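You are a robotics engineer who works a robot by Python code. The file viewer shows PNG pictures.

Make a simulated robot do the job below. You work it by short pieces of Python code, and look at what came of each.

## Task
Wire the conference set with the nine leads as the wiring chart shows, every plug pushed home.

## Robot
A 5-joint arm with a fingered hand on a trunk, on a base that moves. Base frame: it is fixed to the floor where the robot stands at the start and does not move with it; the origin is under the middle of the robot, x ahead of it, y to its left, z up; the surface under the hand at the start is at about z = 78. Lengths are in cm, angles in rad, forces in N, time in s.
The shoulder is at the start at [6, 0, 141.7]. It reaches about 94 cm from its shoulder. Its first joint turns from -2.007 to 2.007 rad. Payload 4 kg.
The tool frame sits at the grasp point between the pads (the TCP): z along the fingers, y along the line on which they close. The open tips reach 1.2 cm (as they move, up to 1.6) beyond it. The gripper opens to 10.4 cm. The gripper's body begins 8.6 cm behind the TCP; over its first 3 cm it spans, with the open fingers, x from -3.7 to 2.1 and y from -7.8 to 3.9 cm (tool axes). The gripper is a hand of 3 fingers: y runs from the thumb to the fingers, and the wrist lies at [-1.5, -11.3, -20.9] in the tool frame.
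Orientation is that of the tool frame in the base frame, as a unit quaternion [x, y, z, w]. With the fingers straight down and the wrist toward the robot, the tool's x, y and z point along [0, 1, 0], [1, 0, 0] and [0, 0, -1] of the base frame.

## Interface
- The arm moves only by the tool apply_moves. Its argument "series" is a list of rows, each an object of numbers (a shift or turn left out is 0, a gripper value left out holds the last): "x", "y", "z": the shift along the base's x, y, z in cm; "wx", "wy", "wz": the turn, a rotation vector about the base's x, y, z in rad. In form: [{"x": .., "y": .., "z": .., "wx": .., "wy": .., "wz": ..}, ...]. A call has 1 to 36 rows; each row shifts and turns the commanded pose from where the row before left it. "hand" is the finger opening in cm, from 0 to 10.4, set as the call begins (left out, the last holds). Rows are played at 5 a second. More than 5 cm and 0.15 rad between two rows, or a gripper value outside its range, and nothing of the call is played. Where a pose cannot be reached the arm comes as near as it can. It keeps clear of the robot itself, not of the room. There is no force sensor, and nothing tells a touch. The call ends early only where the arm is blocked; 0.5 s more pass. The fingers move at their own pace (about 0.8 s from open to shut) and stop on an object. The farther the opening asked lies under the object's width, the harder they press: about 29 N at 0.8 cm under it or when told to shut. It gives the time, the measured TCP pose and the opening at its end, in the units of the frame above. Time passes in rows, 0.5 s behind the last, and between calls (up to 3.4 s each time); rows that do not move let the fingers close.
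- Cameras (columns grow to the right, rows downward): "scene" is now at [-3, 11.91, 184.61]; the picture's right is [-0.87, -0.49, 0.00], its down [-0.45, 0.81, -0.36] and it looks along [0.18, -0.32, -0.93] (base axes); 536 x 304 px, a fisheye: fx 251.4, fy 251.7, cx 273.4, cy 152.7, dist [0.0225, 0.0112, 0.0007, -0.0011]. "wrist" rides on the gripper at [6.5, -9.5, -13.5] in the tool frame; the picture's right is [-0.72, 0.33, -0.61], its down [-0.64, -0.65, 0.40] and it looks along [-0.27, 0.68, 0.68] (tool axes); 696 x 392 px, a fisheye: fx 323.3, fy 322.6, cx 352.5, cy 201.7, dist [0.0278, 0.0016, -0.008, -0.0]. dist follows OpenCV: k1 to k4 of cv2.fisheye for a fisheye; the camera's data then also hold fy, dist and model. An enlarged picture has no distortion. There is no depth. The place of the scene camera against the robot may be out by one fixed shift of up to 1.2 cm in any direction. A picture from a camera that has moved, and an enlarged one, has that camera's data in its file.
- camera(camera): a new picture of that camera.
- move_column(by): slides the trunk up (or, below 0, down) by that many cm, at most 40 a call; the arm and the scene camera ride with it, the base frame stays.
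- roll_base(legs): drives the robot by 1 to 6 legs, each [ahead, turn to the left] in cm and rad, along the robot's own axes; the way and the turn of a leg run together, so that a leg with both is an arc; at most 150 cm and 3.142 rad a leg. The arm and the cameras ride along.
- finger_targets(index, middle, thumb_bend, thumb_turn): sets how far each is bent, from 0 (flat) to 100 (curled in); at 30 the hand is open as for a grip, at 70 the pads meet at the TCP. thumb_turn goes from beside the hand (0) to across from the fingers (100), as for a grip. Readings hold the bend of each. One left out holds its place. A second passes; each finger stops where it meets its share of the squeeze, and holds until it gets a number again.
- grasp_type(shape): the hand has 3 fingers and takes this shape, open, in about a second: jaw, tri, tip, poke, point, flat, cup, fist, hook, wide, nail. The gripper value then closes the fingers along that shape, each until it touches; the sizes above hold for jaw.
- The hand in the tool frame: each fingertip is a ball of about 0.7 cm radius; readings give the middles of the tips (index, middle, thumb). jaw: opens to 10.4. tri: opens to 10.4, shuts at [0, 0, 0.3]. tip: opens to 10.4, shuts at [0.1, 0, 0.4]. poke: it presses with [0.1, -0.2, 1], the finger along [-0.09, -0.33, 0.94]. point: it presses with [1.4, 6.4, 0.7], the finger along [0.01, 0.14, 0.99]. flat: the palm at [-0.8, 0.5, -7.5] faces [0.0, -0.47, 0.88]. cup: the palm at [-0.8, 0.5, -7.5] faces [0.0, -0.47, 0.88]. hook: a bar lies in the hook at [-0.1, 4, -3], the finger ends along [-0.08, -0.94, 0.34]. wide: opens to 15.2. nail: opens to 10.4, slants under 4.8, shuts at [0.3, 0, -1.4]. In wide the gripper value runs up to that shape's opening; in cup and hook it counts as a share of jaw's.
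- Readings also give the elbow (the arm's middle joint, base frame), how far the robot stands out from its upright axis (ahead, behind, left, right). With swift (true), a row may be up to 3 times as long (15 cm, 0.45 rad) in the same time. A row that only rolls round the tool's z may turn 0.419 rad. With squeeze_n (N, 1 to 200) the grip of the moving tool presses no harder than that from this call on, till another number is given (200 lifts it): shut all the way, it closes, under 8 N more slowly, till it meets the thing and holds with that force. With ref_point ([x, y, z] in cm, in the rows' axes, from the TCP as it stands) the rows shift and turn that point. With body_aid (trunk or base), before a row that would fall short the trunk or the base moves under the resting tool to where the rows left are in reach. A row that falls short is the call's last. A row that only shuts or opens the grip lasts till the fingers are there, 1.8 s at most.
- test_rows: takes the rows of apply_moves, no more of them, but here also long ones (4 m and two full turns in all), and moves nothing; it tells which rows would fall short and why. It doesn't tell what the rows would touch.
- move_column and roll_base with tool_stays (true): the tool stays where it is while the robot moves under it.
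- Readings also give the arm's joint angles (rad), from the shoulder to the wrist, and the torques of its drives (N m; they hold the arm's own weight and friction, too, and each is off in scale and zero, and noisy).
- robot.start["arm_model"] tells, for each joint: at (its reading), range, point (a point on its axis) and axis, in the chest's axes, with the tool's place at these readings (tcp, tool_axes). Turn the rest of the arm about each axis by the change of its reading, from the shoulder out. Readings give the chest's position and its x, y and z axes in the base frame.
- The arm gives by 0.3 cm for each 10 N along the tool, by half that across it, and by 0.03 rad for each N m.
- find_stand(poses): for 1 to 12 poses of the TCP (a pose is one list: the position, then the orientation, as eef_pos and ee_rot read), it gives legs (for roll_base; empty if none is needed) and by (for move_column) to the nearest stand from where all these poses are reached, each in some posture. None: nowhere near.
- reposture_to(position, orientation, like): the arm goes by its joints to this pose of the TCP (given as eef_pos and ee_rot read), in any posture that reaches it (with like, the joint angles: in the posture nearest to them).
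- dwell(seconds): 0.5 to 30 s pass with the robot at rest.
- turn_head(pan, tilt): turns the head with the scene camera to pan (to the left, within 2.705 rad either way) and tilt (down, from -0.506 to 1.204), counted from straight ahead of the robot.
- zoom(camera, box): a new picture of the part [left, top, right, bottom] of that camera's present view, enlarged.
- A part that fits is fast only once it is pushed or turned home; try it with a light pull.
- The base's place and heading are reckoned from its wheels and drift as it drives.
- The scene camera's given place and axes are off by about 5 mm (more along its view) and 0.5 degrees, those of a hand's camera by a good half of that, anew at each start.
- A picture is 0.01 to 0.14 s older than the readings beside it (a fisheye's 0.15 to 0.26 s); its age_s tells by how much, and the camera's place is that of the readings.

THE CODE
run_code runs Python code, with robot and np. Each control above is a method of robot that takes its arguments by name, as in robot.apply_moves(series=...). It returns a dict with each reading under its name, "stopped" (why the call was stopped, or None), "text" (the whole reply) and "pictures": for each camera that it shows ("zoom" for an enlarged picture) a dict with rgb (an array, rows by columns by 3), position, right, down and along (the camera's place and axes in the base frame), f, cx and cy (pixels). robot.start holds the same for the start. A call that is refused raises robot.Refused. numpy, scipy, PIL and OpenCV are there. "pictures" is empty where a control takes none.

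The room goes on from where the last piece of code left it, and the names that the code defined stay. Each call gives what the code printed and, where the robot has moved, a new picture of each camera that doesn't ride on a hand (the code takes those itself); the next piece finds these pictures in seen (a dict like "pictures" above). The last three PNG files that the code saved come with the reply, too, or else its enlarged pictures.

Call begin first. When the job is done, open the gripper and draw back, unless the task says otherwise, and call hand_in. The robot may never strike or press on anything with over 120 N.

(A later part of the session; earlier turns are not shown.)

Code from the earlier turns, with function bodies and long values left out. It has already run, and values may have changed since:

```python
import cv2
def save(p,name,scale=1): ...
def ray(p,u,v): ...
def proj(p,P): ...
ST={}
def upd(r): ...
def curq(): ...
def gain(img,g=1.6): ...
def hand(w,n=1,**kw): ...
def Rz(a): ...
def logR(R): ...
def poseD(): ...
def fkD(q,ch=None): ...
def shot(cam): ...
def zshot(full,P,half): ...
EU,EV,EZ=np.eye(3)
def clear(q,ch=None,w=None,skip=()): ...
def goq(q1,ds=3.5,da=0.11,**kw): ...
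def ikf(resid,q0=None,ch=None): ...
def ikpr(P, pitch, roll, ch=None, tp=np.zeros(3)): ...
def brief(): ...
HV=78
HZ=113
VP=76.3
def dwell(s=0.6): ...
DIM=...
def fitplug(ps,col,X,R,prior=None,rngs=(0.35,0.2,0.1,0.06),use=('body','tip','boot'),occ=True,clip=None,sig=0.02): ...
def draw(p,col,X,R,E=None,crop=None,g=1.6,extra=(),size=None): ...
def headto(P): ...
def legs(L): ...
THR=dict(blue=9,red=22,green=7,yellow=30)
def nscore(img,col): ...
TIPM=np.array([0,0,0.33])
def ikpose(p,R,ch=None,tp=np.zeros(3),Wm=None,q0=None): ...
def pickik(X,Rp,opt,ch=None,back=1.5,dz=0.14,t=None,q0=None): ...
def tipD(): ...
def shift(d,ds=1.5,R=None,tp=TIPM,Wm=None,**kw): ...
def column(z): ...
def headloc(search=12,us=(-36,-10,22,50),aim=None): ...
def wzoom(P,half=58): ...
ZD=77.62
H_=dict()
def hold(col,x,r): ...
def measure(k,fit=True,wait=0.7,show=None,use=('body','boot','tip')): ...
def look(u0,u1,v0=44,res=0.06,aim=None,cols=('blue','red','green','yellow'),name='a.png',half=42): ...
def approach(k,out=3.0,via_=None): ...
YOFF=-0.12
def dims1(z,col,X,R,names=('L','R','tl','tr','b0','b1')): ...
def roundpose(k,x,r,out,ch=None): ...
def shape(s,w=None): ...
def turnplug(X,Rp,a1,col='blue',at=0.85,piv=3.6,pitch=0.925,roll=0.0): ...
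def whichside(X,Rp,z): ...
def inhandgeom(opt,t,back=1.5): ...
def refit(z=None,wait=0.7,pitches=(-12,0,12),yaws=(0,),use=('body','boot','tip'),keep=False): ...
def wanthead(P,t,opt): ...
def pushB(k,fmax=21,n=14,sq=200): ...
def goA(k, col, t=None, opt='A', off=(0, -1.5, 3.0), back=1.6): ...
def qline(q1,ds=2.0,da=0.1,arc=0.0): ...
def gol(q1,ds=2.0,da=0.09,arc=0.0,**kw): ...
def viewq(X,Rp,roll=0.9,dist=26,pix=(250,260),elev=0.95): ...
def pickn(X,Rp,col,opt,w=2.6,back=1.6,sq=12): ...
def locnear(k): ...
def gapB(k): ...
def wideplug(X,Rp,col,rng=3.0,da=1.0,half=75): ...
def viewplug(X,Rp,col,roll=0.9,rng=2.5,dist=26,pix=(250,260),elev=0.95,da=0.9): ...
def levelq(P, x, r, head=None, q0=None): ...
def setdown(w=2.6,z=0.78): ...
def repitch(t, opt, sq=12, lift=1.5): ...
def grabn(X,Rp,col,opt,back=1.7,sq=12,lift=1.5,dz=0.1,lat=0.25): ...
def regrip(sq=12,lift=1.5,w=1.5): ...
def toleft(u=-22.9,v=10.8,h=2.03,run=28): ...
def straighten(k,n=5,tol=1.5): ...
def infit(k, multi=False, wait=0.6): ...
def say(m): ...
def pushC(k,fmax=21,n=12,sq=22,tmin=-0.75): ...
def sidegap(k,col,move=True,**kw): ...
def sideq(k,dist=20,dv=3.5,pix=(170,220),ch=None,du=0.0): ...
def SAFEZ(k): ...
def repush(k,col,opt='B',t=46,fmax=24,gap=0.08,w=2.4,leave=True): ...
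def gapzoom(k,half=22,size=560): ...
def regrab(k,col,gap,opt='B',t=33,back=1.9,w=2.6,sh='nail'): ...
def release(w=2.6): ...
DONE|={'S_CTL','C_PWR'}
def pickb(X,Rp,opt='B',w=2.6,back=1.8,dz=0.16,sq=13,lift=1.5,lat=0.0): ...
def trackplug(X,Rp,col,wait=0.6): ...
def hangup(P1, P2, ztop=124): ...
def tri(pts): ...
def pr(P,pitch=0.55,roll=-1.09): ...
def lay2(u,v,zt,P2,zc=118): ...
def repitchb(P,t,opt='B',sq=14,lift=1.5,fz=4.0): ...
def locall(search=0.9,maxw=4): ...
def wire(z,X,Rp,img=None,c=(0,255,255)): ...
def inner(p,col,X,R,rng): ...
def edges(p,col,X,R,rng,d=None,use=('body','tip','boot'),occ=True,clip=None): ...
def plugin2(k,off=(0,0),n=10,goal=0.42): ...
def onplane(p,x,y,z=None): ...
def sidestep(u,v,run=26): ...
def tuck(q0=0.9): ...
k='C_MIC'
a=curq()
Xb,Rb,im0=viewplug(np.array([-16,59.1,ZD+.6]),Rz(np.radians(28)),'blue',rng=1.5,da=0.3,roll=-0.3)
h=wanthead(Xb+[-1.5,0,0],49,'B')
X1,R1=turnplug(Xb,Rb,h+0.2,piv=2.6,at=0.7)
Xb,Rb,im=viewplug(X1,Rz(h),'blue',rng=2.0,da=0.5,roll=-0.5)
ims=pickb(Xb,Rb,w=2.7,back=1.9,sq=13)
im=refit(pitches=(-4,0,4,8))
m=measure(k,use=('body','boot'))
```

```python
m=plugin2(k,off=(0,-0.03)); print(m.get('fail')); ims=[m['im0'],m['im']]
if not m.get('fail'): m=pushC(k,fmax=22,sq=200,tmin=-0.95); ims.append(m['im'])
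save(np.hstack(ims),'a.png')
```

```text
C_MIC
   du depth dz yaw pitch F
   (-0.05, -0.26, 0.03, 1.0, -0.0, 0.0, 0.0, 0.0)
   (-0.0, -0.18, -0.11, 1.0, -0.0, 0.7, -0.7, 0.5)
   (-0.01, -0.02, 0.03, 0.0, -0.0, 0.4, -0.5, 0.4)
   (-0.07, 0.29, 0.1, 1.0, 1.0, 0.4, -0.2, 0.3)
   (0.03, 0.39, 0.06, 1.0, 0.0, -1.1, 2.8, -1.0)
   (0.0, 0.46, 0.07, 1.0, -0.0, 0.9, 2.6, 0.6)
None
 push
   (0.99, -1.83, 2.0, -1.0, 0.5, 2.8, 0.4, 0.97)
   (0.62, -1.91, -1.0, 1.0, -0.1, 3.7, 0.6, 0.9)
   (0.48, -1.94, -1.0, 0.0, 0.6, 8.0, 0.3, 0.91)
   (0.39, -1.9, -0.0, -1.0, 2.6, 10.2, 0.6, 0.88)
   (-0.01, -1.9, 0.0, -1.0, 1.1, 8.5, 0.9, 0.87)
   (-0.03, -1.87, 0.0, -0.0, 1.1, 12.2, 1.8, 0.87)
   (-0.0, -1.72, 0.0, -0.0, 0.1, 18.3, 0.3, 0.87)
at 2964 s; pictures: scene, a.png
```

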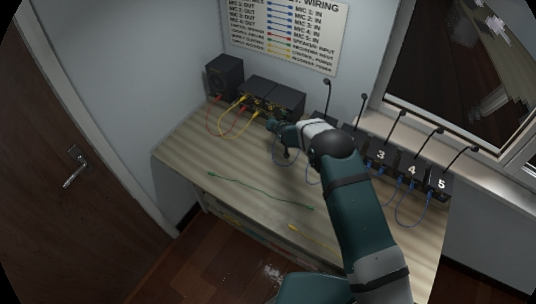

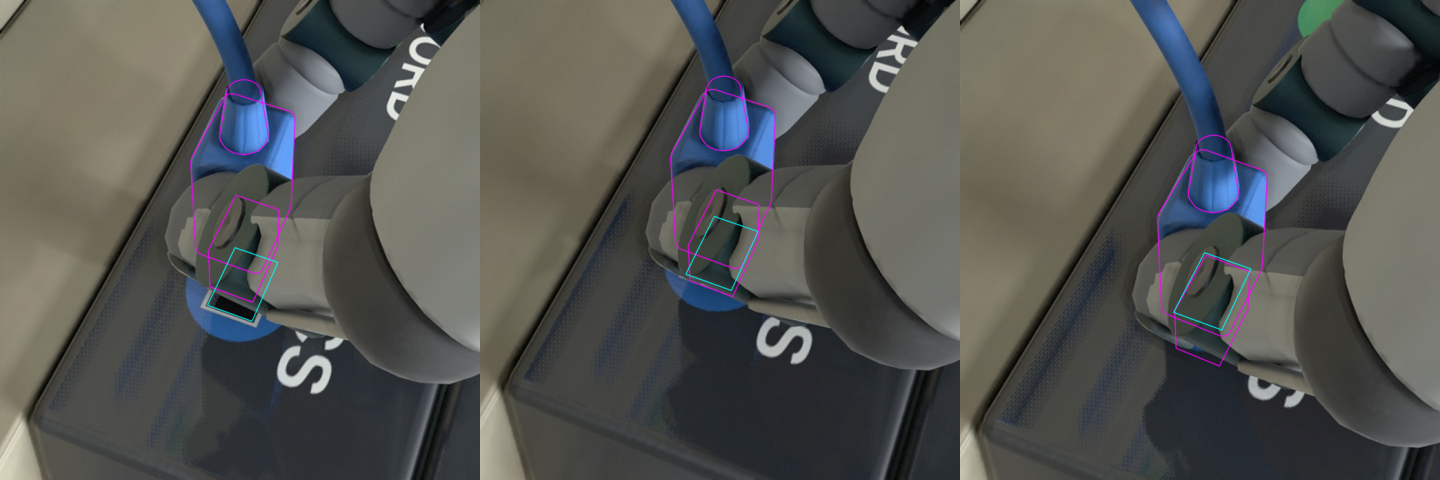

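```python
release(); DONE.add(k); dwell(0.5); save(gain(shot('wrist')['rgb']),'b.png'); tuck(0.3); column(124); toleft(0.5,11.0,h=1.75,run=16); brief()
```

```text
headloc (18.6, 6.1, 2.0, -0.8, -0.01) 61 61 0.04 moved [-0.975  1.006  0.012] stand [ 3.906 -4.827  1.676]
headloc (18.6, 2.0, 0.0, -0.4, 0.0) 55 55 0.05 moved [-0.015  0.264 -0.001] stand [ 0.266 11.508  1.786]
t 3001.5 tcp [ 40.96  46.69 104.3 ] q [ 1.204  0.443  2.299 -0.487 -0.009] w 2.62 stand [ 0.266 11.508  1.786] z 124.45
at 3002 s; pictures: scene, b.png
```

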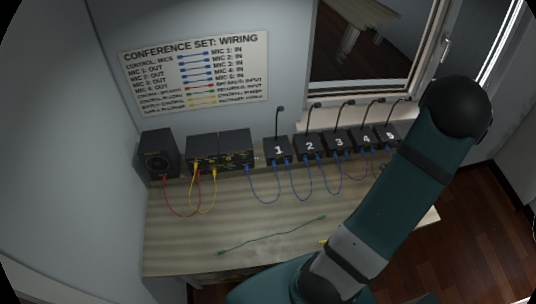

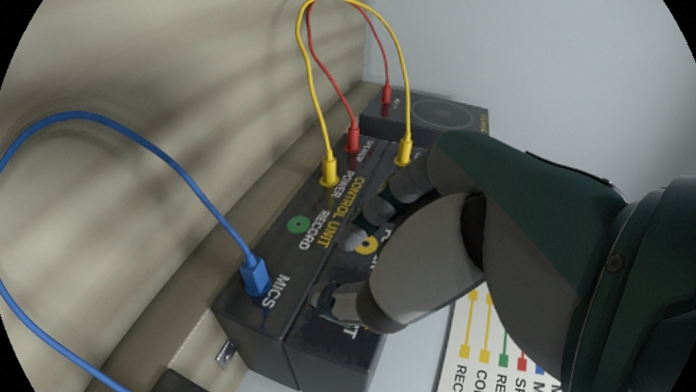

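```python
column(129); a=curq(); a[0]=0.65; goq(a); Xg,Rg,im=viewplug(np.array([16.1,50.7,ZD+.645]),Rz(np.radians(11)),'green',rng=1.5,da=0.2,roll=0.0)
z=wzoom(Xg-Rg[:,0]*0.8,50); X1,R1,d=dims1(z,'green',Xg,Rg); print(d); DIM['green'].update({kk:d[kk] for kk in('tl','tr')}); X1,R1,d=dims1(z,'green',X1,R1); print(d)
save(np.hstack([im,draw(z,'green',X1,R1,crop=3.2,size=480)]),'a.png'); shape('nail',2.6); print(pickik(Xg,Rg,'B',back=1.8,dz=0.1))
```

```text
plug [16.25 50.48 78.25] heading 10.6 seed 0.9 97 92 0.068
{'L': 2.664, 'R': 0.647, 'r': 0.12, 'tl': 1.342, 'tr': 0.178, 'bl': 1.0, 'b0': 0.379, 'b1': 0.262, 'ch': 0.16}
{'L': 2.664, 'R': 0.647, 'r': 0.12, 'tl': 1.342, 'tr': 0.178, 'bl': 1.0, 'b0': 0.379, 'b1': 0.262, 'ch': 0.16}
(array([ 0.636,  1.448,  2.146, -1.273, -0.793]), np.float64(6.02624967026694e-13), np.float64(31.43866789735047), array([0., 0., 0.]))
at 3012 s; pictures: scene, a.png
```

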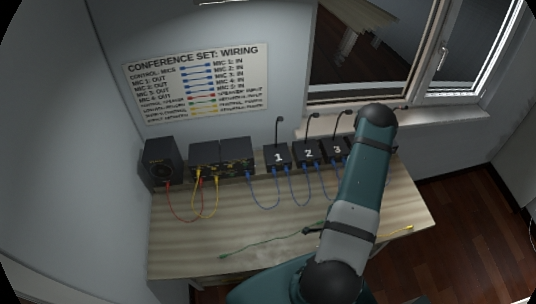

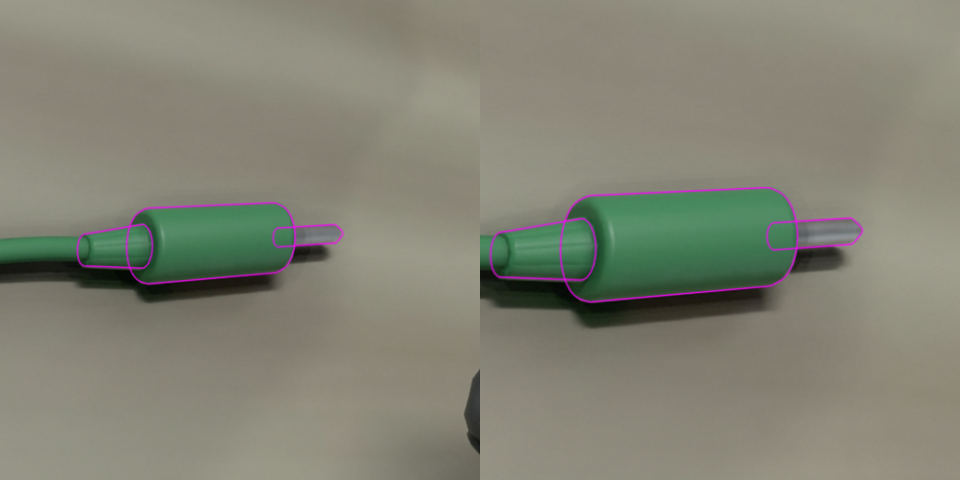

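```python
k='C_REC'; tl=DIM['green']['tl']; ims=pickn(Xg,Rg,'green','B',back=1.9); x,r=H_['x'],H_['r']
shift([-2,0,5],ds=1.0); gol(levelq(np.array([0,54,89.]),x,r),ds=1.2,da=0.05); q=roundpose(k,x,r,tl+8)[0]; p,R=fkD(q); gol(ikpose(p+[0,0,4],R,None,TIPM,np.diag([6,.3,6]),q)[0],ds=1.2,da=0.05); dwell(0.6)
im=refit(pitches=(-6,0,6)); save(np.hstack(ims+[im]),'a.png'); save(gain(shot('wrist')['rgb']),'b.png'); q,e,ph,w=roundpose(k,H_['x'],H_['r'],0); print(q.round(2),ph,clear(q,skip=('tip',)))
```

```text
grasp t 31.9 err 0.0 hover [-0.  -2.   2.4] 0.92 clear (0.47, 'kn', 'desk')
plug [16.4  50.53 78.28] rpy [ 0.1 -0.2 10. ] seed 0.91 86 83 0.047
t 31 Fz [-0.2 -2.8] tips [-1.93  2.51  0.24] [-1.88 -1.7   0.21] 66 0.031 [71.0, 100.0, 50.0, 100.0]
inhand t 28 skew -0.7 twist 0.2 dx [-0.28 -0.14  0.1 ] tips [-1.76  1.21 -0.02] [-1.57 -1.21  0.11] w 0.78 72 71 0.069
inhand t 17 skew 0.7 twist -0.1 dx [0.07 0.05 0.24] tips [-1.81  1.19  0.04] [-1.71 -1.17  0.22] w 0.8 72 71 0.045
[-0.14  1.3   1.25  0.33 -1.38] -33.0 (-1.16, 'wrist', 'stack')
at 3041 s; pictures: scene, a.png, b.png
```

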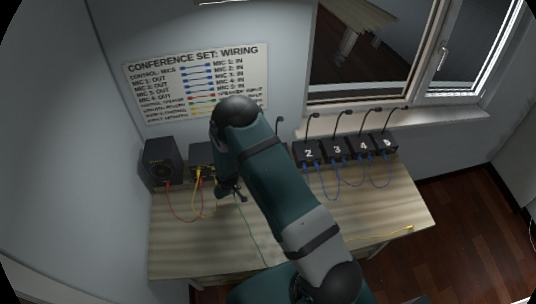

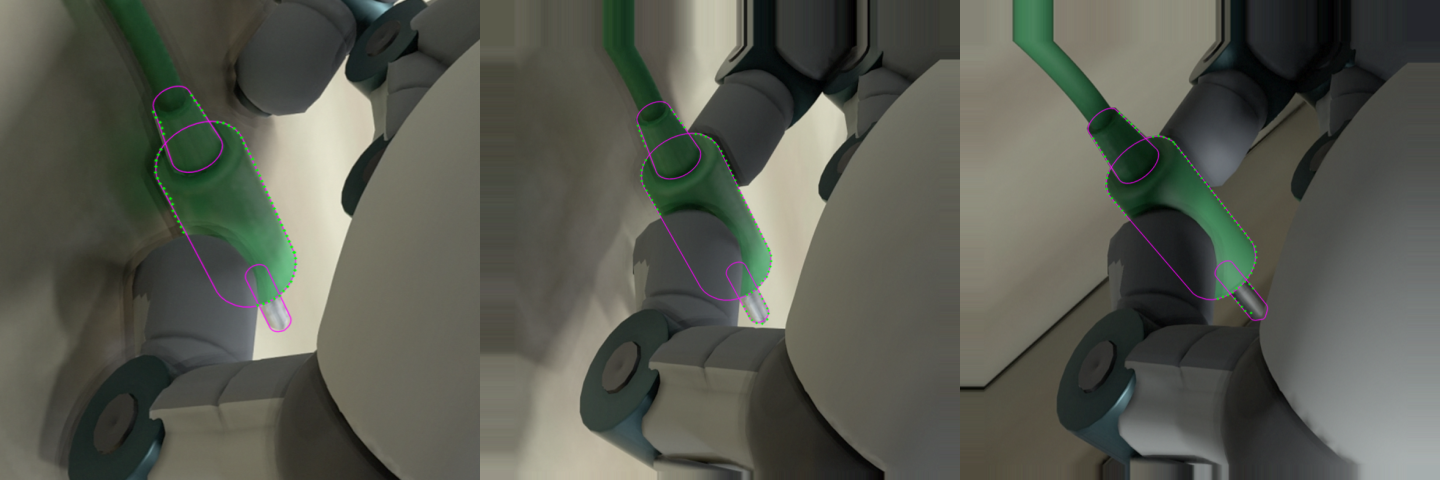

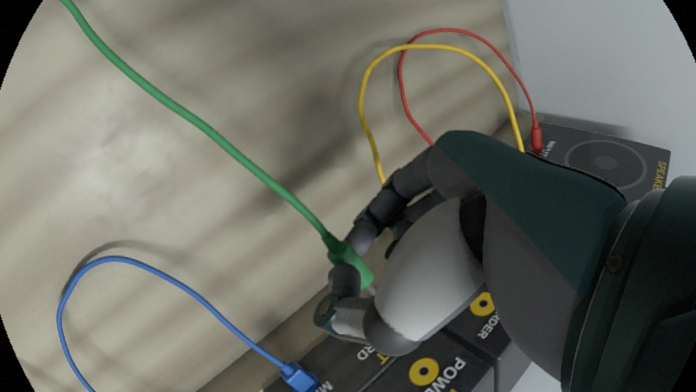

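```python
TV,PL=look(-45,15,28,res=0.06,aim=[-15,50,78])
```

```text
blue [-11.9  77.1] 99
blue [ 7.7 76.4] 113
blue [10.4 76.3] 136
blue [13.4 76.4] 127
blue [-9.5 33.2] -2
red [-28.4  28.7] 4
yellow [-23.5  31.8] 4
at 3043 s; pictures: scene, a.png
```

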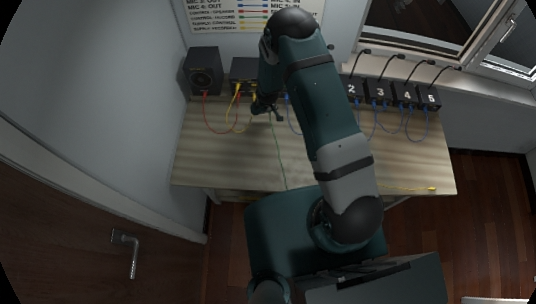

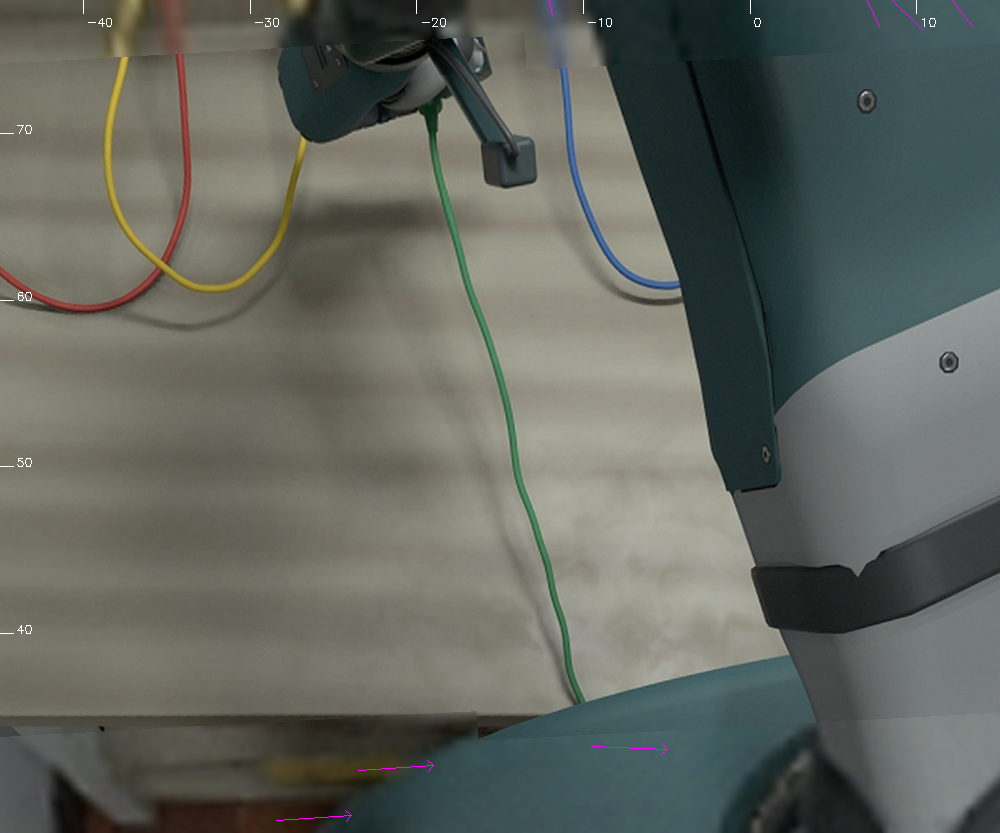

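```python
upd(robot.move_column(by=13.0,tool_stays=True)); py=lambda P,pitch=0.66:ikpr(np.array(P,float),pitch,-2.95,tp=TIPM)
gol(py([-15,61,96]),ds=1.0,da=0.06); print(ST['grip_width']); gol(py([-9,61,108]),ds=0.8,da=0.04); print(ST['grip_width']); gol(py([4,60,113],0.75),ds=0.8,da=0.04); dwell(1); im=refit(pitches=(-16,-8,0,8)); 
save(im,'b.png'); save(gain(shot('wrist')['rgb']),'c.png'); TV,PL=look(-35,35,28,res=0.07,aim=[0,50,78])
```

```text
0.74
0.53
inhand t 1 skew 0.7 twist -0.3 dx [0.04 0.14 0.36] tips [-1.96  0.49  0.32] [-1.61 -0.49  0.44] w 0.0 0 None 9
blue [-7.  33.1] -177
blue [-26.5  32. ] -141
blue [-23.3  31. ] 144
blue [-6.  30.1] -3
blue [ 0.3 29.3] -120
red [34.  28.8] 9
green [-2.6 65.4] 89
at 3064 s; pictures: scene, b.png, c.png, a.png
```

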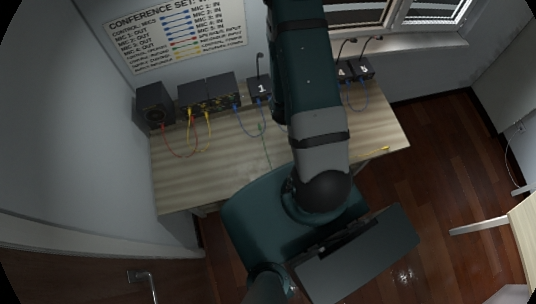

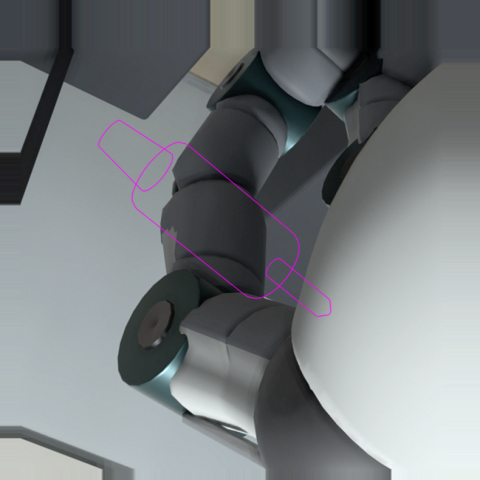

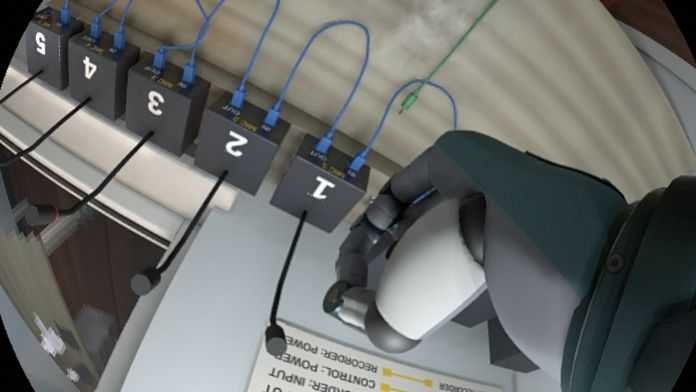

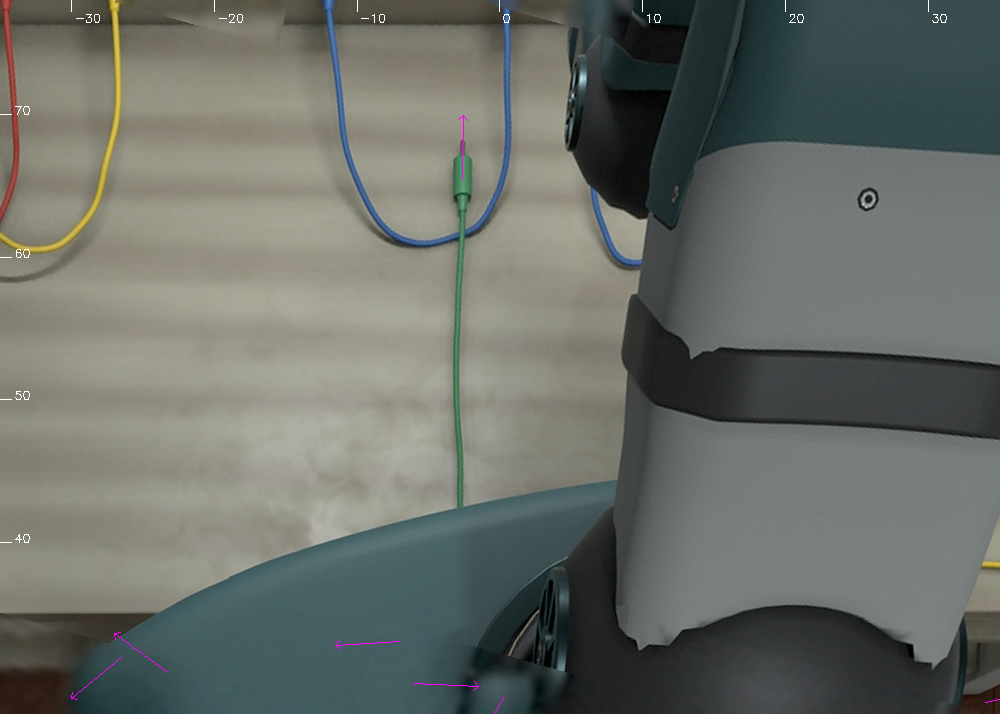

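```python
H_.clear(); hand(2.6); a=curq(); a[4]=0; goq(a); a[0]=1.3; goq(a); legs([[-20,0]]); column(120); headloc(search=4); headto([-3,38,76]); dwell(0.7); f=shot('scene'); save(gain(zshot(f,[-3,35,73],36)['rgb']),'a.png'); brief()
```

```text
headloc (18.5, 2.6, 0.0, 0.4, 0.0) 62 62 0.05 moved [ 0.038 -0.521  0.001] stand [ 4.513 -8.112  1.785]
t 3082.7 tcp [37.63 17.76 86.14] q [ 1.299  0.831  2.496 -1.009  0.003] w 2.58 stand [ 4.513 -8.112  1.785] z 120.48
at 3083 s; pictures: scene, a.png
```

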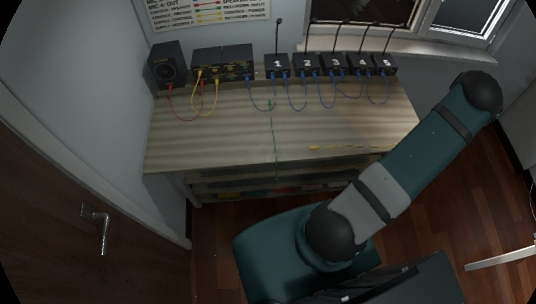

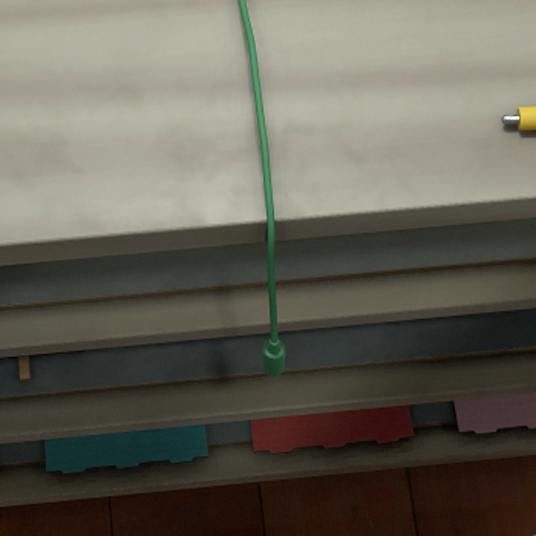

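```python
lib='''
def boxes():
    B=[('desk',[-60,35.0,ZD-3.5],[69,95,ZD]),('shelf',[-60,43,0],[69,95,ZD-1]),('riser',[-58,VP,0],[66,95,ZD+5]),('stack',[-37,VP,0],[-9,95,ZD+17.5]),('spk',[-55.5,VP,0],[-42,95,ZD+24]),('mics',[-4.5,VP,0],[62.5,95,ZD+11.5]),
       ('wall',[-200,91,0],[300,200,300]),('lwall',[-200,-200,0],[-60,200,300]),('handle',[-70,-5,95],[-55,14,105])]
    for u in (1.5,15.3,29,42.8,56.5):
        B.append(('head',[u-1.5,HV-1,HZ-3],[u+1.5,90,HZ+2])); B.append(('neck',[u-0.6,82,80],[u+0.6,90,HZ]))
    return B
def vertq(P,t,q0=None):
    x,r=inhandgeom('B',t,1.8)
    return ikf(lambda p,R:np.r_[3*(p+R@TIPM-P),6*(R@r[:,0]+EZ)],ikpr(P,0.42,1.2,tp=TIPM) if q0 is None else q0)
'''
open('/workdir/runs/start0/lib76.py','w').write(lib); exec(lib)
zh=zshot(f,[-3,35,73],36); rh=(zh['position'],ray(zh,274,358))
for v in (30,31,32,33,34): print(v,(rh[0]+rh[1]*(v-rh[0][1])/rh[1][1]).round(1))
legs([[-12,0]]); headloc(search=3); column(112); shape('nail',3.4); upd(robot.finger_targets(middle=100))
q,e=vertq(np.array([0.5,24,75.]),33); print(q.round(2),np.abs(e).max(),clear(q)); a=curq(); a[0]=q[0]; print(clear(a),fkD(a)[0]); brief()
```

```text
30 [-3.1 30.  71.3]
31 [-3. 31. 69.]
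32 [-2.8 32.  66.7]
33 [-2.7 33.  64.4]
34 [-2.5 34.  62.1]
headloc (18.7, 0.6, 0.0, -0.1, 0.0) 64 64 0.04 moved [ 0.088 -0.194  0.   ] stand [  7.179 -19.984   1.783]
[ 0.15  1.34  2.37 -1.69  1.2 ] 1.994212941019452e-12 (8.13, 'kn', 'desk')
(6.37, 'kn', 'desk') [ 2.018 25.482 78.004]
t 3089.4 tcp [40.39  5.81 77.98] q [ 1.299  0.829  2.494 -1.007  0.003] w 3.45 stand [  7.148 -19.952   1.783] z 112.31
at 3089 s; pictures: scene, 4586_zoom.png, 4587_zoom.png, 4588_zoom.png
```

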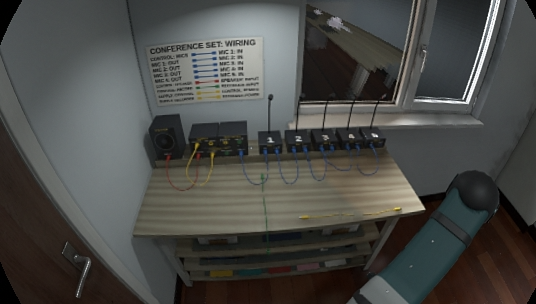

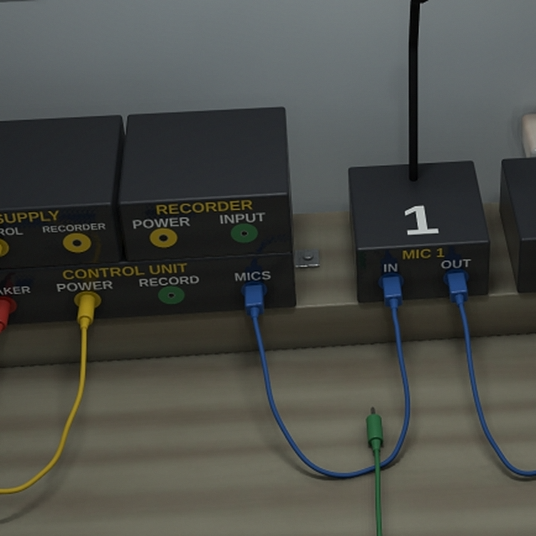

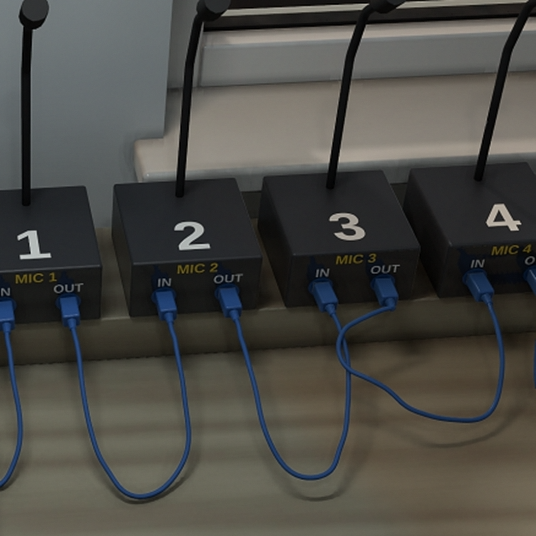

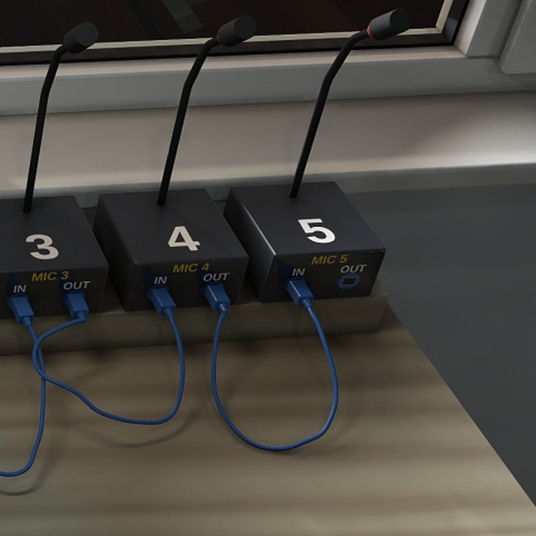

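```python
headto([-3,36,72]); dwell(0.7); f=shot('scene'); zh2=zshot(f,[-2.9,31.5,68],26)
mk=(cv2.GaussianBlur(nscore(zh2['rgb'],'green'),(0,0),1)>THR['green']).astype(np.uint8); b=cv2.morphologyEx(mk,cv2.MORPH_OPEN,np.ones((15,15),np.uint8)); ys,xs=np.nonzero(b); print(xs.mean(),ys.mean(),len(xs))
Pd=tri([rh,(zh2['position'],ray(zh2,xs.mean(),ys.mean()))]); print(Pd.round(1))
q,e=vertq(Pd,33); p,R=fkD(q); print(q.round(2),clear(q)); q1,e=vertq(Pd-R[:,2]*7+[0,-1,0],33,q); print(q1.round(2),clear(q1))
a=q1.copy(); a[0]=curq()[0]; goq(a); goq(q1); dwell(0.8); w=shot('wrist'); save(gain(zh2['rgb']),'a.png'); o=gain(w['rgb']).copy(); cv2.circle(o,tuple(proj(w,Pd).astype(int)),12,(255,255,0),1); save(o,'b.png')
```

```text
271.10226155358896 269.81710914454277 1017
[-2.8 31.9 67. ]
[ 0.09  1.49  1.98 -1.45  1.2 ] (4.6, 'f', 'desk')
[ 0.18  1.43  2.2  -1.61  1.2 ] (5.77, 'kn', 'desk')
at 3098 s; pictures: scene, a.png, b.png
```

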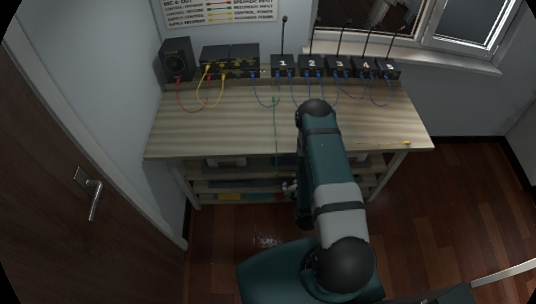

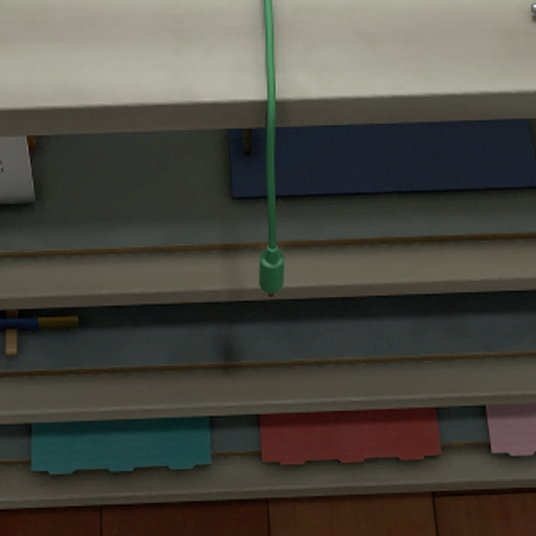

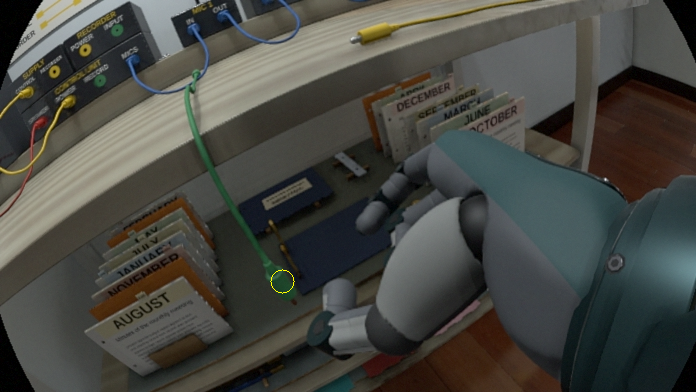

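```python
def hangfit(X,Rp,sig=0.5):
    dwell(0.7); z=wzoom(X-Rp[:,0]*1.2,60); X0=X.copy(); R0=Rp.copy()
    X,Rp,info=fitplug([z],'green',X,Rp,lambda X,R:np.r_[(X-X0)/sig,R[:2,0]/0.06,logR(R0.T@R)[0]/0.01],rngs=(0.4,0.25,0.12,0.06),use=('body','boot'))
    print('hang',X.round(2),Rp[:,0].round(2),info['n'],info.get('inl'),info['rms']); return X,Rp,z,draw(z,'green',X,Rp,info['E'][0],crop=3.8,size=480)
H_.clear(); x,r=inhandgeom('B',33,1.8); Rd=fkD(q)[1]@r; Xd=Pd-EZ*1.3; ims=[]
for back_ in (4,2.2,0,0):
    Xd,Rd,z,im=hangfit(Xd,Rd); ims.append(im); p,R=z['tool']; tgt=Xd-Rd[:,0]*1.85+R[:,1]*0.2-R[:,2]*back_; e=tgt-(p+R@(TIPM+[0,YOFF,0])); print(e.round(2))
    if back_ or np.abs(e).max()>0.12: shift(e,ds=0.6,margin=1.5)
Xd,Rd,z,im=hangfit(Xd,Rd); p,R=z['tool']; print(((p+z['tips'][[0,2]]@R.T-Xd)@Rd).round(2)); save(np.hstack([ims[0],ims[2],im]),'a.png')
```

```text
hang [-3.05 32.13 65.24] [ 0. -0. -1.] 83 83 0.038
[-2.23  2.84 -1.57]
hang [-3.01 31.98 65.13] [ 0.   -0.01 -1.  ] 56 56 0.03
[-0.73  1.21 -1.16]
hang [-2.97 32.04 65.18] [ 0.   -0.01 -1.  ] 50 50 0.016
[-1.37  1.19 -1.12]
hang [-2.87 31.89 65.3 ] [ 0.    0.03 -1.  ] 81 81 0.055
[ 0.09 -0.09  0.24]
hang [-2.86 31.91 65.41] [ 0.    0.03 -1.  ] 77 77 0.047
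[[-1.51  2.74  0.03]
 [-1.83 -2.12  0.14]]
at 3106 s; pictures: scene, a.png
```

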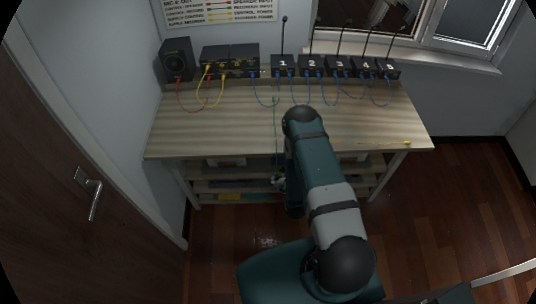

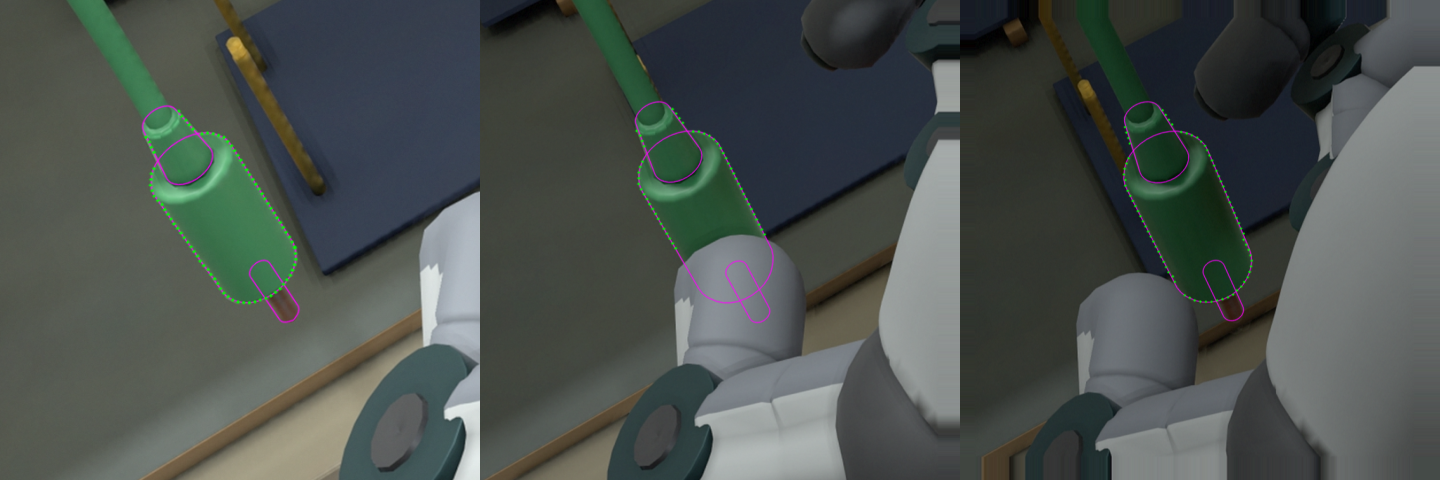

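```python
shift(-Rd[:,2]*0.1-Rd[:,0]*0.2,ds=0.4); hand(2.4); Xd,Rd,z,im0=hangfit(Xd,Rd,0.3); p,R=z['tool']; print(((p+z['tips'][[0,2]]@R.T-Xd)@Rd).round(2))
hold('green',R.T@(Xd-p),R.T@Rd); hand(0,squeeze_n=5); dwell(0.8); hand(0,squeeze_n=12); shift([0,0,1.0],ds=0.5); im=refit(pitches=(-6,0,6),yaws=(-3,3)); save(np.hstack([im0,im]),'a.png')
```

```text
hang [-2.98 32.1  65.42] [-0.    0.02 -1.  ] 62 62 0.074
[[-1.88  2.2  -0.12]
 [-2.16 -1.68  0.02]]
inhand t 25 skew -1.8 twist 1.2 dx [ 0.23 -0.19 -0.03] tips [-2.38  1.12  0.1 ] [-2.35 -1.12  0.36] w 0.59 54 51 0.08
at 3114 s; pictures: scene, a.png
```

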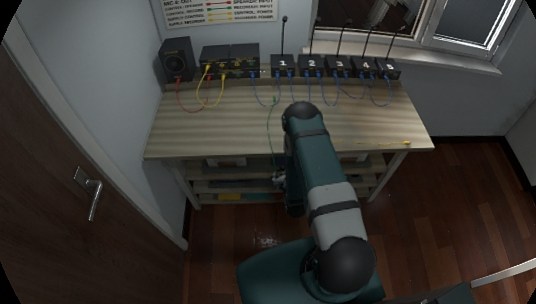

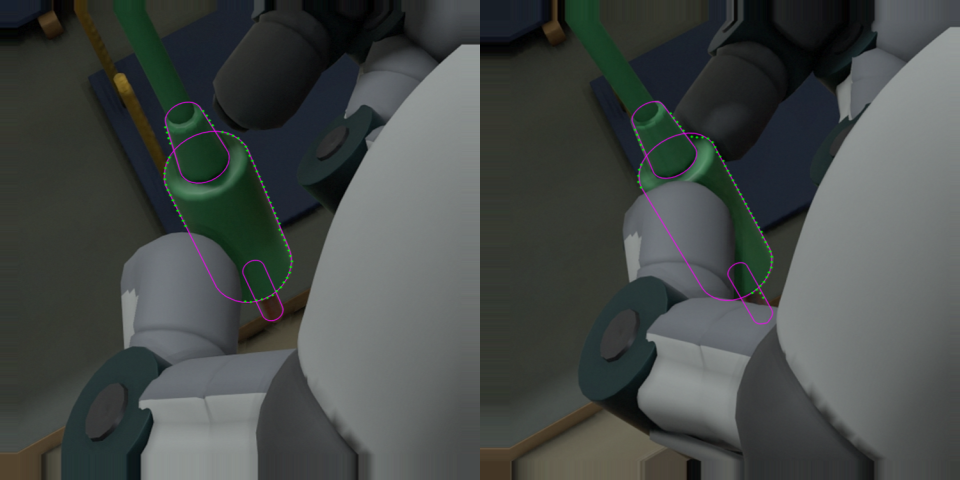

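```python
shift([0,0,-1.0],ds=0.4); hand(0,squeeze_n=4); hand(2.3); H_.clear(); dwell(2)
for i in range(3):
    Xd,Rd,z,im0=hangfit(Xd,Rd,0.4); p,R=z['tool']; e=Xd-Rd[:,0]*1.6+R[:,1]*0.2-Rd[:,2]*0.15-(p+R@(TIPM+[0,YOFF,0])); print(e.round(2))
    if np.abs(e).max()<0.13: break
    if i<2: shift(e,ds=0.4)
hold('green',R.T@(Xd-p),R.T@Rd); hand(0,squeeze_n=5); dwell(0.8); hand(0,squeeze_n=12); shift([0,0,1.0],ds=0.5); im=refit(pitches=(-6,0,6),yaws=(-3,3)); save(np.hstack([im0,im]),'a.png'); save(gain(shot('wrist')['rgb']),'b.png')
```

```text
hang [-3.01 31.66 65.54] [-0.03 -0.05 -1.  ] 17 13 0.199
[-0.13 -0.28 -0.26]
hang [-2.92 31.26 65.6 ] [ 0.08 -0.03 -1.  ] 18 13 0.155
[-0.04 -0.44  0.09]
hang [-3.   30.99 65.55] [ 0.03 -0.01 -1.  ] 15 12 0.077
[ 0.02 -0.12 -0.08]
inhand t 34 skew -1.0 twist 0.7 dx [ 0.04 -0.01 -0.2 ] tips [-1.84  0.48 -0.22] [-1.69 -0.49 -0.04] w 0.01 12 9 0.14
at 3127 s; pictures: scene, a.png, b.png
```

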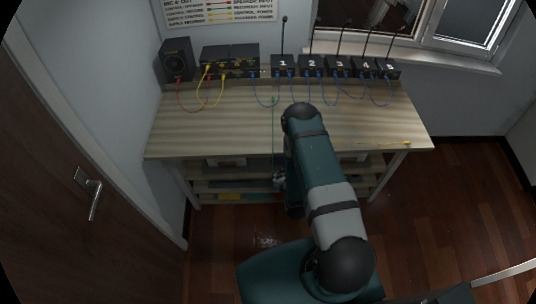

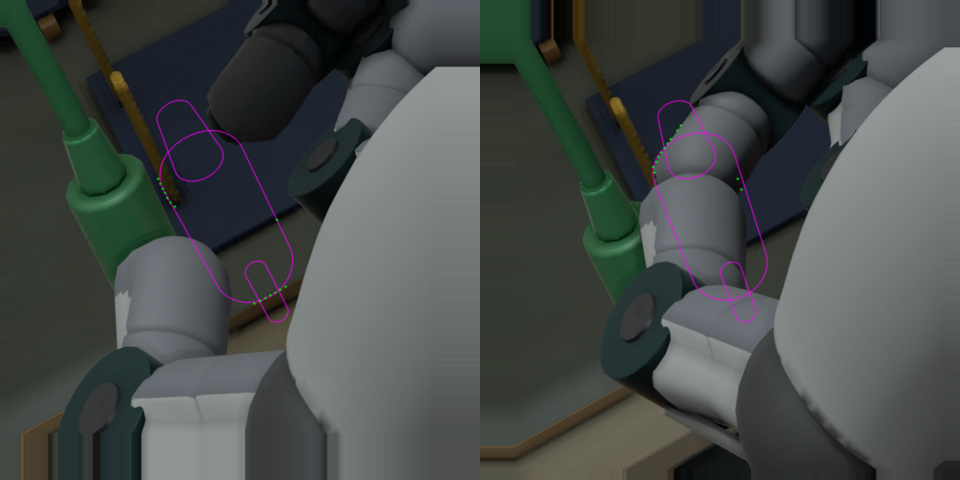

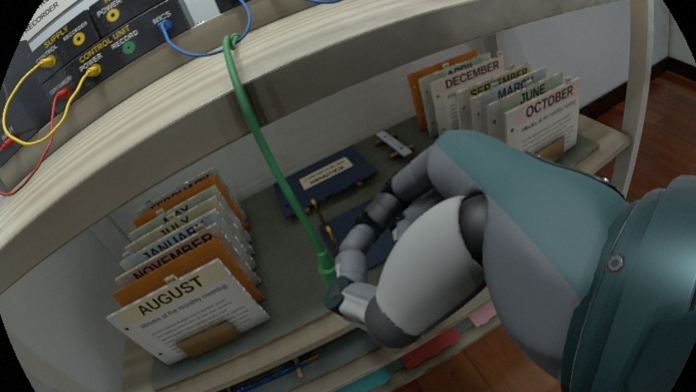

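```python
H_.clear(); hand(3.4); upd(robot.finger_targets(middle=100)); shift(-poseD()[1][:,2]*4+[-1.5,0,0],ds=0.8); dwell(3)
def hangseek(X,Rp):
    z=wzoom(X-Rp[:,0]*1.2,75); best=None; p,R=z['tool']
    for a in np.arange(-2.4,2.5,0.6):
        for b in (-1.2,-0.6,0,0.6,1.2):
            X0=X+z['right']*a+z['down']*b; o=fitplug([z],'green',X0,Rp,lambda X,R_:np.r_[(X-X0)/1.0,R_[:2,0]/0.05,logR(Rp.T@R_)[0]/0.01],rngs=(0.45,0.2,0.08),use=('body','boot'))
            if best is None or o[2].get('inl',0)>best[2].get('inl',0): best=o
    return best[0],best[1]
Rd=fkD(q)[1]@inhandgeom('B',33,1.8)[1]; Xd,Rd=hangseek(np.array([-4.3,32,65.3]),Rd); Xd,Rd,z,im=hangfit(Xd,Rd,1.0); save(im,'a.png')
```

```text
hang [-4.48 32.27 64.83] [-0.04 -0.02 -1.  ] 49 49 0.059
at 3134 s; pictures: scene, a.png
```

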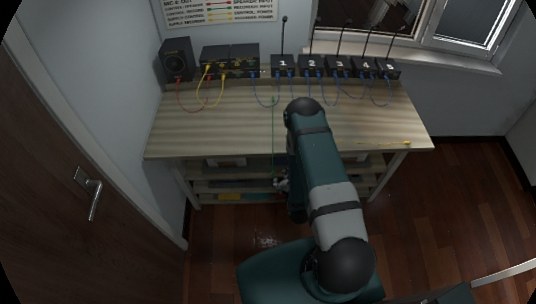

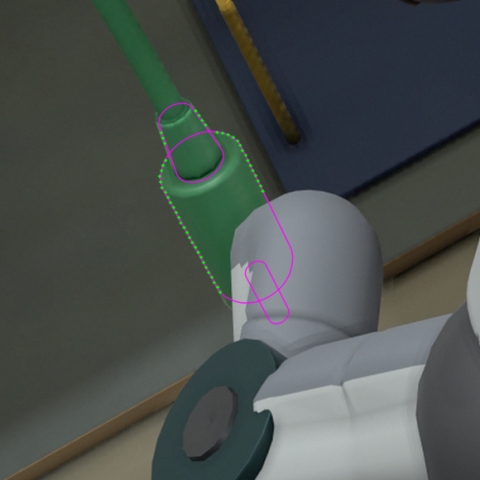

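```python
def hang2(X,Rp):
    X,Rp,z,im=hangfit(X,Rp,0.6); E=edges(z,'green',X,Rp,0.06,use=('body','boot')); return X,Rp,z,im,len(E)
ok=False
for i,back_ in enumerate((2.2,0,0,0)):
    Xd,Rd,z,im0,n=hang2(Xd,Rd); p,R=z['tool']; e=Xd-Rd[:,0]*1.65+R[:,1]*0.2-Rd[:,2]*0.12-R[:,2]*back_-(p+R@(TIPM+[0,YOFF,0])); print(n,e.round(2))
    if n<35: break
    if not back_ and np.abs(e).max()<0.2: ok=True; break
    shift(e,ds=0.5,margin=1.5)
if ok:
    hold('green',R.T@(Xd-p),R.T@Rd); hand(0,squeeze_n=5); dwell(0.8); hand(0,squeeze_n=12); im=refit(pitches=(-6,0,6),yaws=(-3,3)); save(np.hstack([im0,im]),'a.png')
else: save(im0,'a.png')
```

```text
hang [-4.48 32.23 64.86] [-0.04 -0.03 -1.  ] 51 51 0.057
50 [-1.02  2.05 -2.74]
hang [-4.43 32.14 65.14] [-0.03 -0.02 -1.  ] 51 51 0.052
51 [-1.54  1.17 -0.99]
hang [-4.56 31.93 65.05] [-0.03 -0.11 -0.99] 79 78 0.055
79 [ 0.17 -0.05 -0.04]
inhand t 27 skew -3.4 twist -0.4 dx [-0.03 -0.28 -0.01] tips [-1.88  1.06 -0.42] [-1.53 -1.08 -0.2 ] w 0.53 59 57 0.071
at 3144 s; pictures: scene, a.png
```

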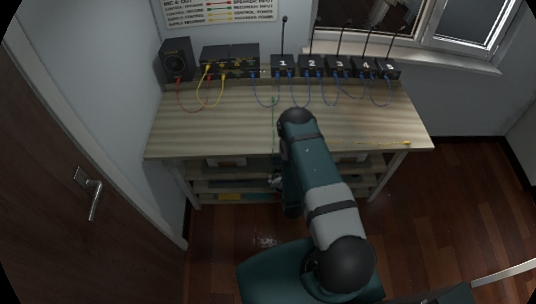

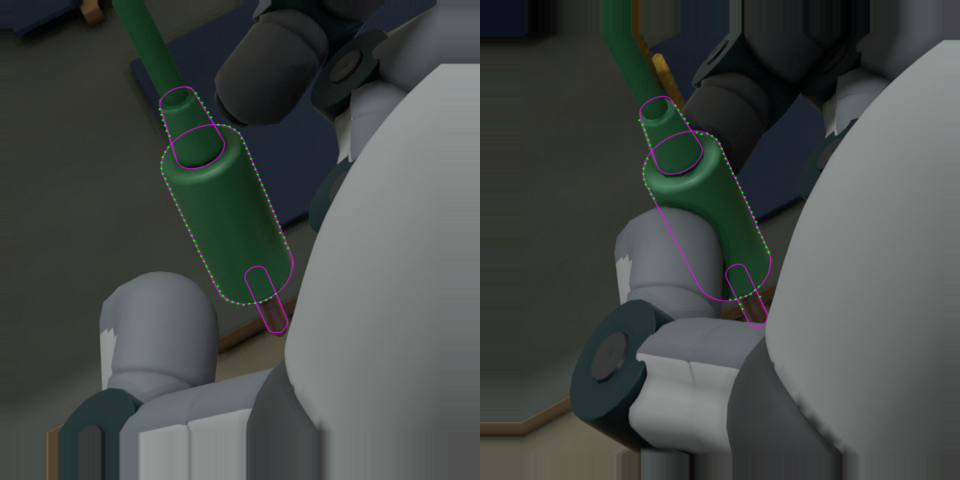

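```python
hand(0,squeeze_n=9); x,r=H_['x'],H_['r']; shift([-1,-1.5,4],ds=0.8); shift([-3,0,14],ds=1.0); print(ST['grip_width']); shift([-9,3,1],ds=1.0); dwell(0.6); a=gain(shot('wrist')['rgb'])
q=levelq(np.array([-26,44,84.]),x,r,q0=ikpr([-26,44,84],0.8,-0.75,tp=TIPM)); print(curq().round(2),q.round(2)); shift([-6,5,0],ds=1.0); gol(q,ds=1.0,da=0.06); print(ST['grip_width']); dwell(0.6)
im=refit(pitches=(-8,0,8)); save(im,'a.png'); save(np.vstack([a,gain(shot('wrist')['rgb'])]),'b.png')
```

```text
0.58
[-0.18  0.9   2.24 -1.11  1.35] [-0.3   0.93  1.6  -0.17 -0.7 ]
0.87
inhand t 24 skew -1.2 twist -0.2 dx [ 0.09 -0.04  0.15] tips [-1.87  1.05 -0.38] [-1.7  -1.3  -0.24] w 0.87 56 55 0.086
at 3164 s; pictures: scene, a.png, b.png
```

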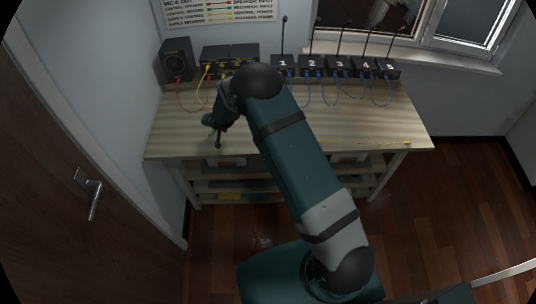

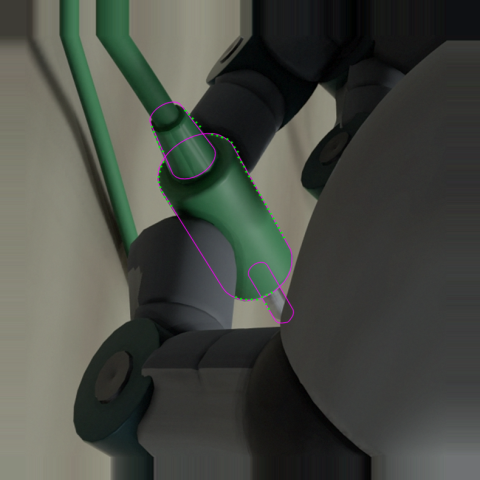

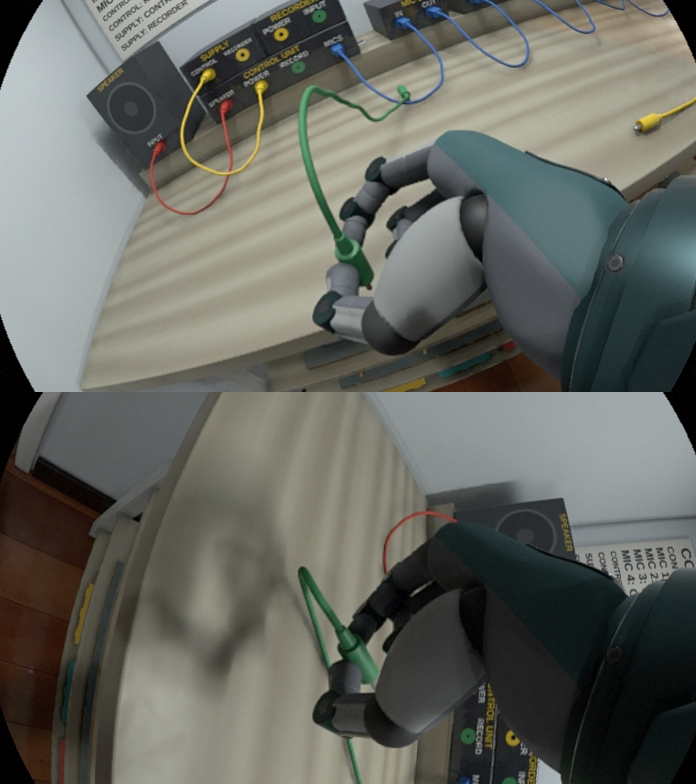

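```python
hand(0,squeeze_n=12); x,r=H_['x'],H_['r']; upd(robot.move_column(by=8.0,tool_stays=True)); gol(levelq(np.array([-21,53,83.]),x,r),ds=1.0,da=0.05); gol(levelq(np.array([-19.5,61,83.]),x,r),ds=1.0,da=0.05); print(ST['grip_width'],tipD())
r_=upd(robot.roll_base(legs=[[0,0.16],[27,0]],tool_stays=True)); print(r_['stopped']); headloc(search=4,us=(-44,-10,22,50)); brief(); print(tipD()); dwell(0.6)
im=refit(pitches=(-8,0,8)); save(im,'a.png'); save(gain(shot('wrist')['rgb']),'b.png')
```

```text
0.61 [-19.419  61.033  82.854]
None
headloc (15.9, 0.5, -0.5, -0.0, 0.0) 50 50 0.04 moved [ 0.005 -0.027 -0.004] stand [  4.458 -13.212   1.944]
t 3177.9 tcp [-19.24  61.26  81.64] q [ 0.058  1.267  1.182 -0.059 -0.651] w 0.67 stand [  4.458 -13.212   1.944] z 120.07
[-19.78   60.691  82.839]
inhand t 26 skew -0.4 twist -0.4 dx [-0.09 -0.   -0.01] tips [-1.89  1.1  -0.4 ] [-1.58 -1.25 -0.31] w 0.67 57 53 0.071
at 3179 s; pictures: scene, a.png, b.png
```

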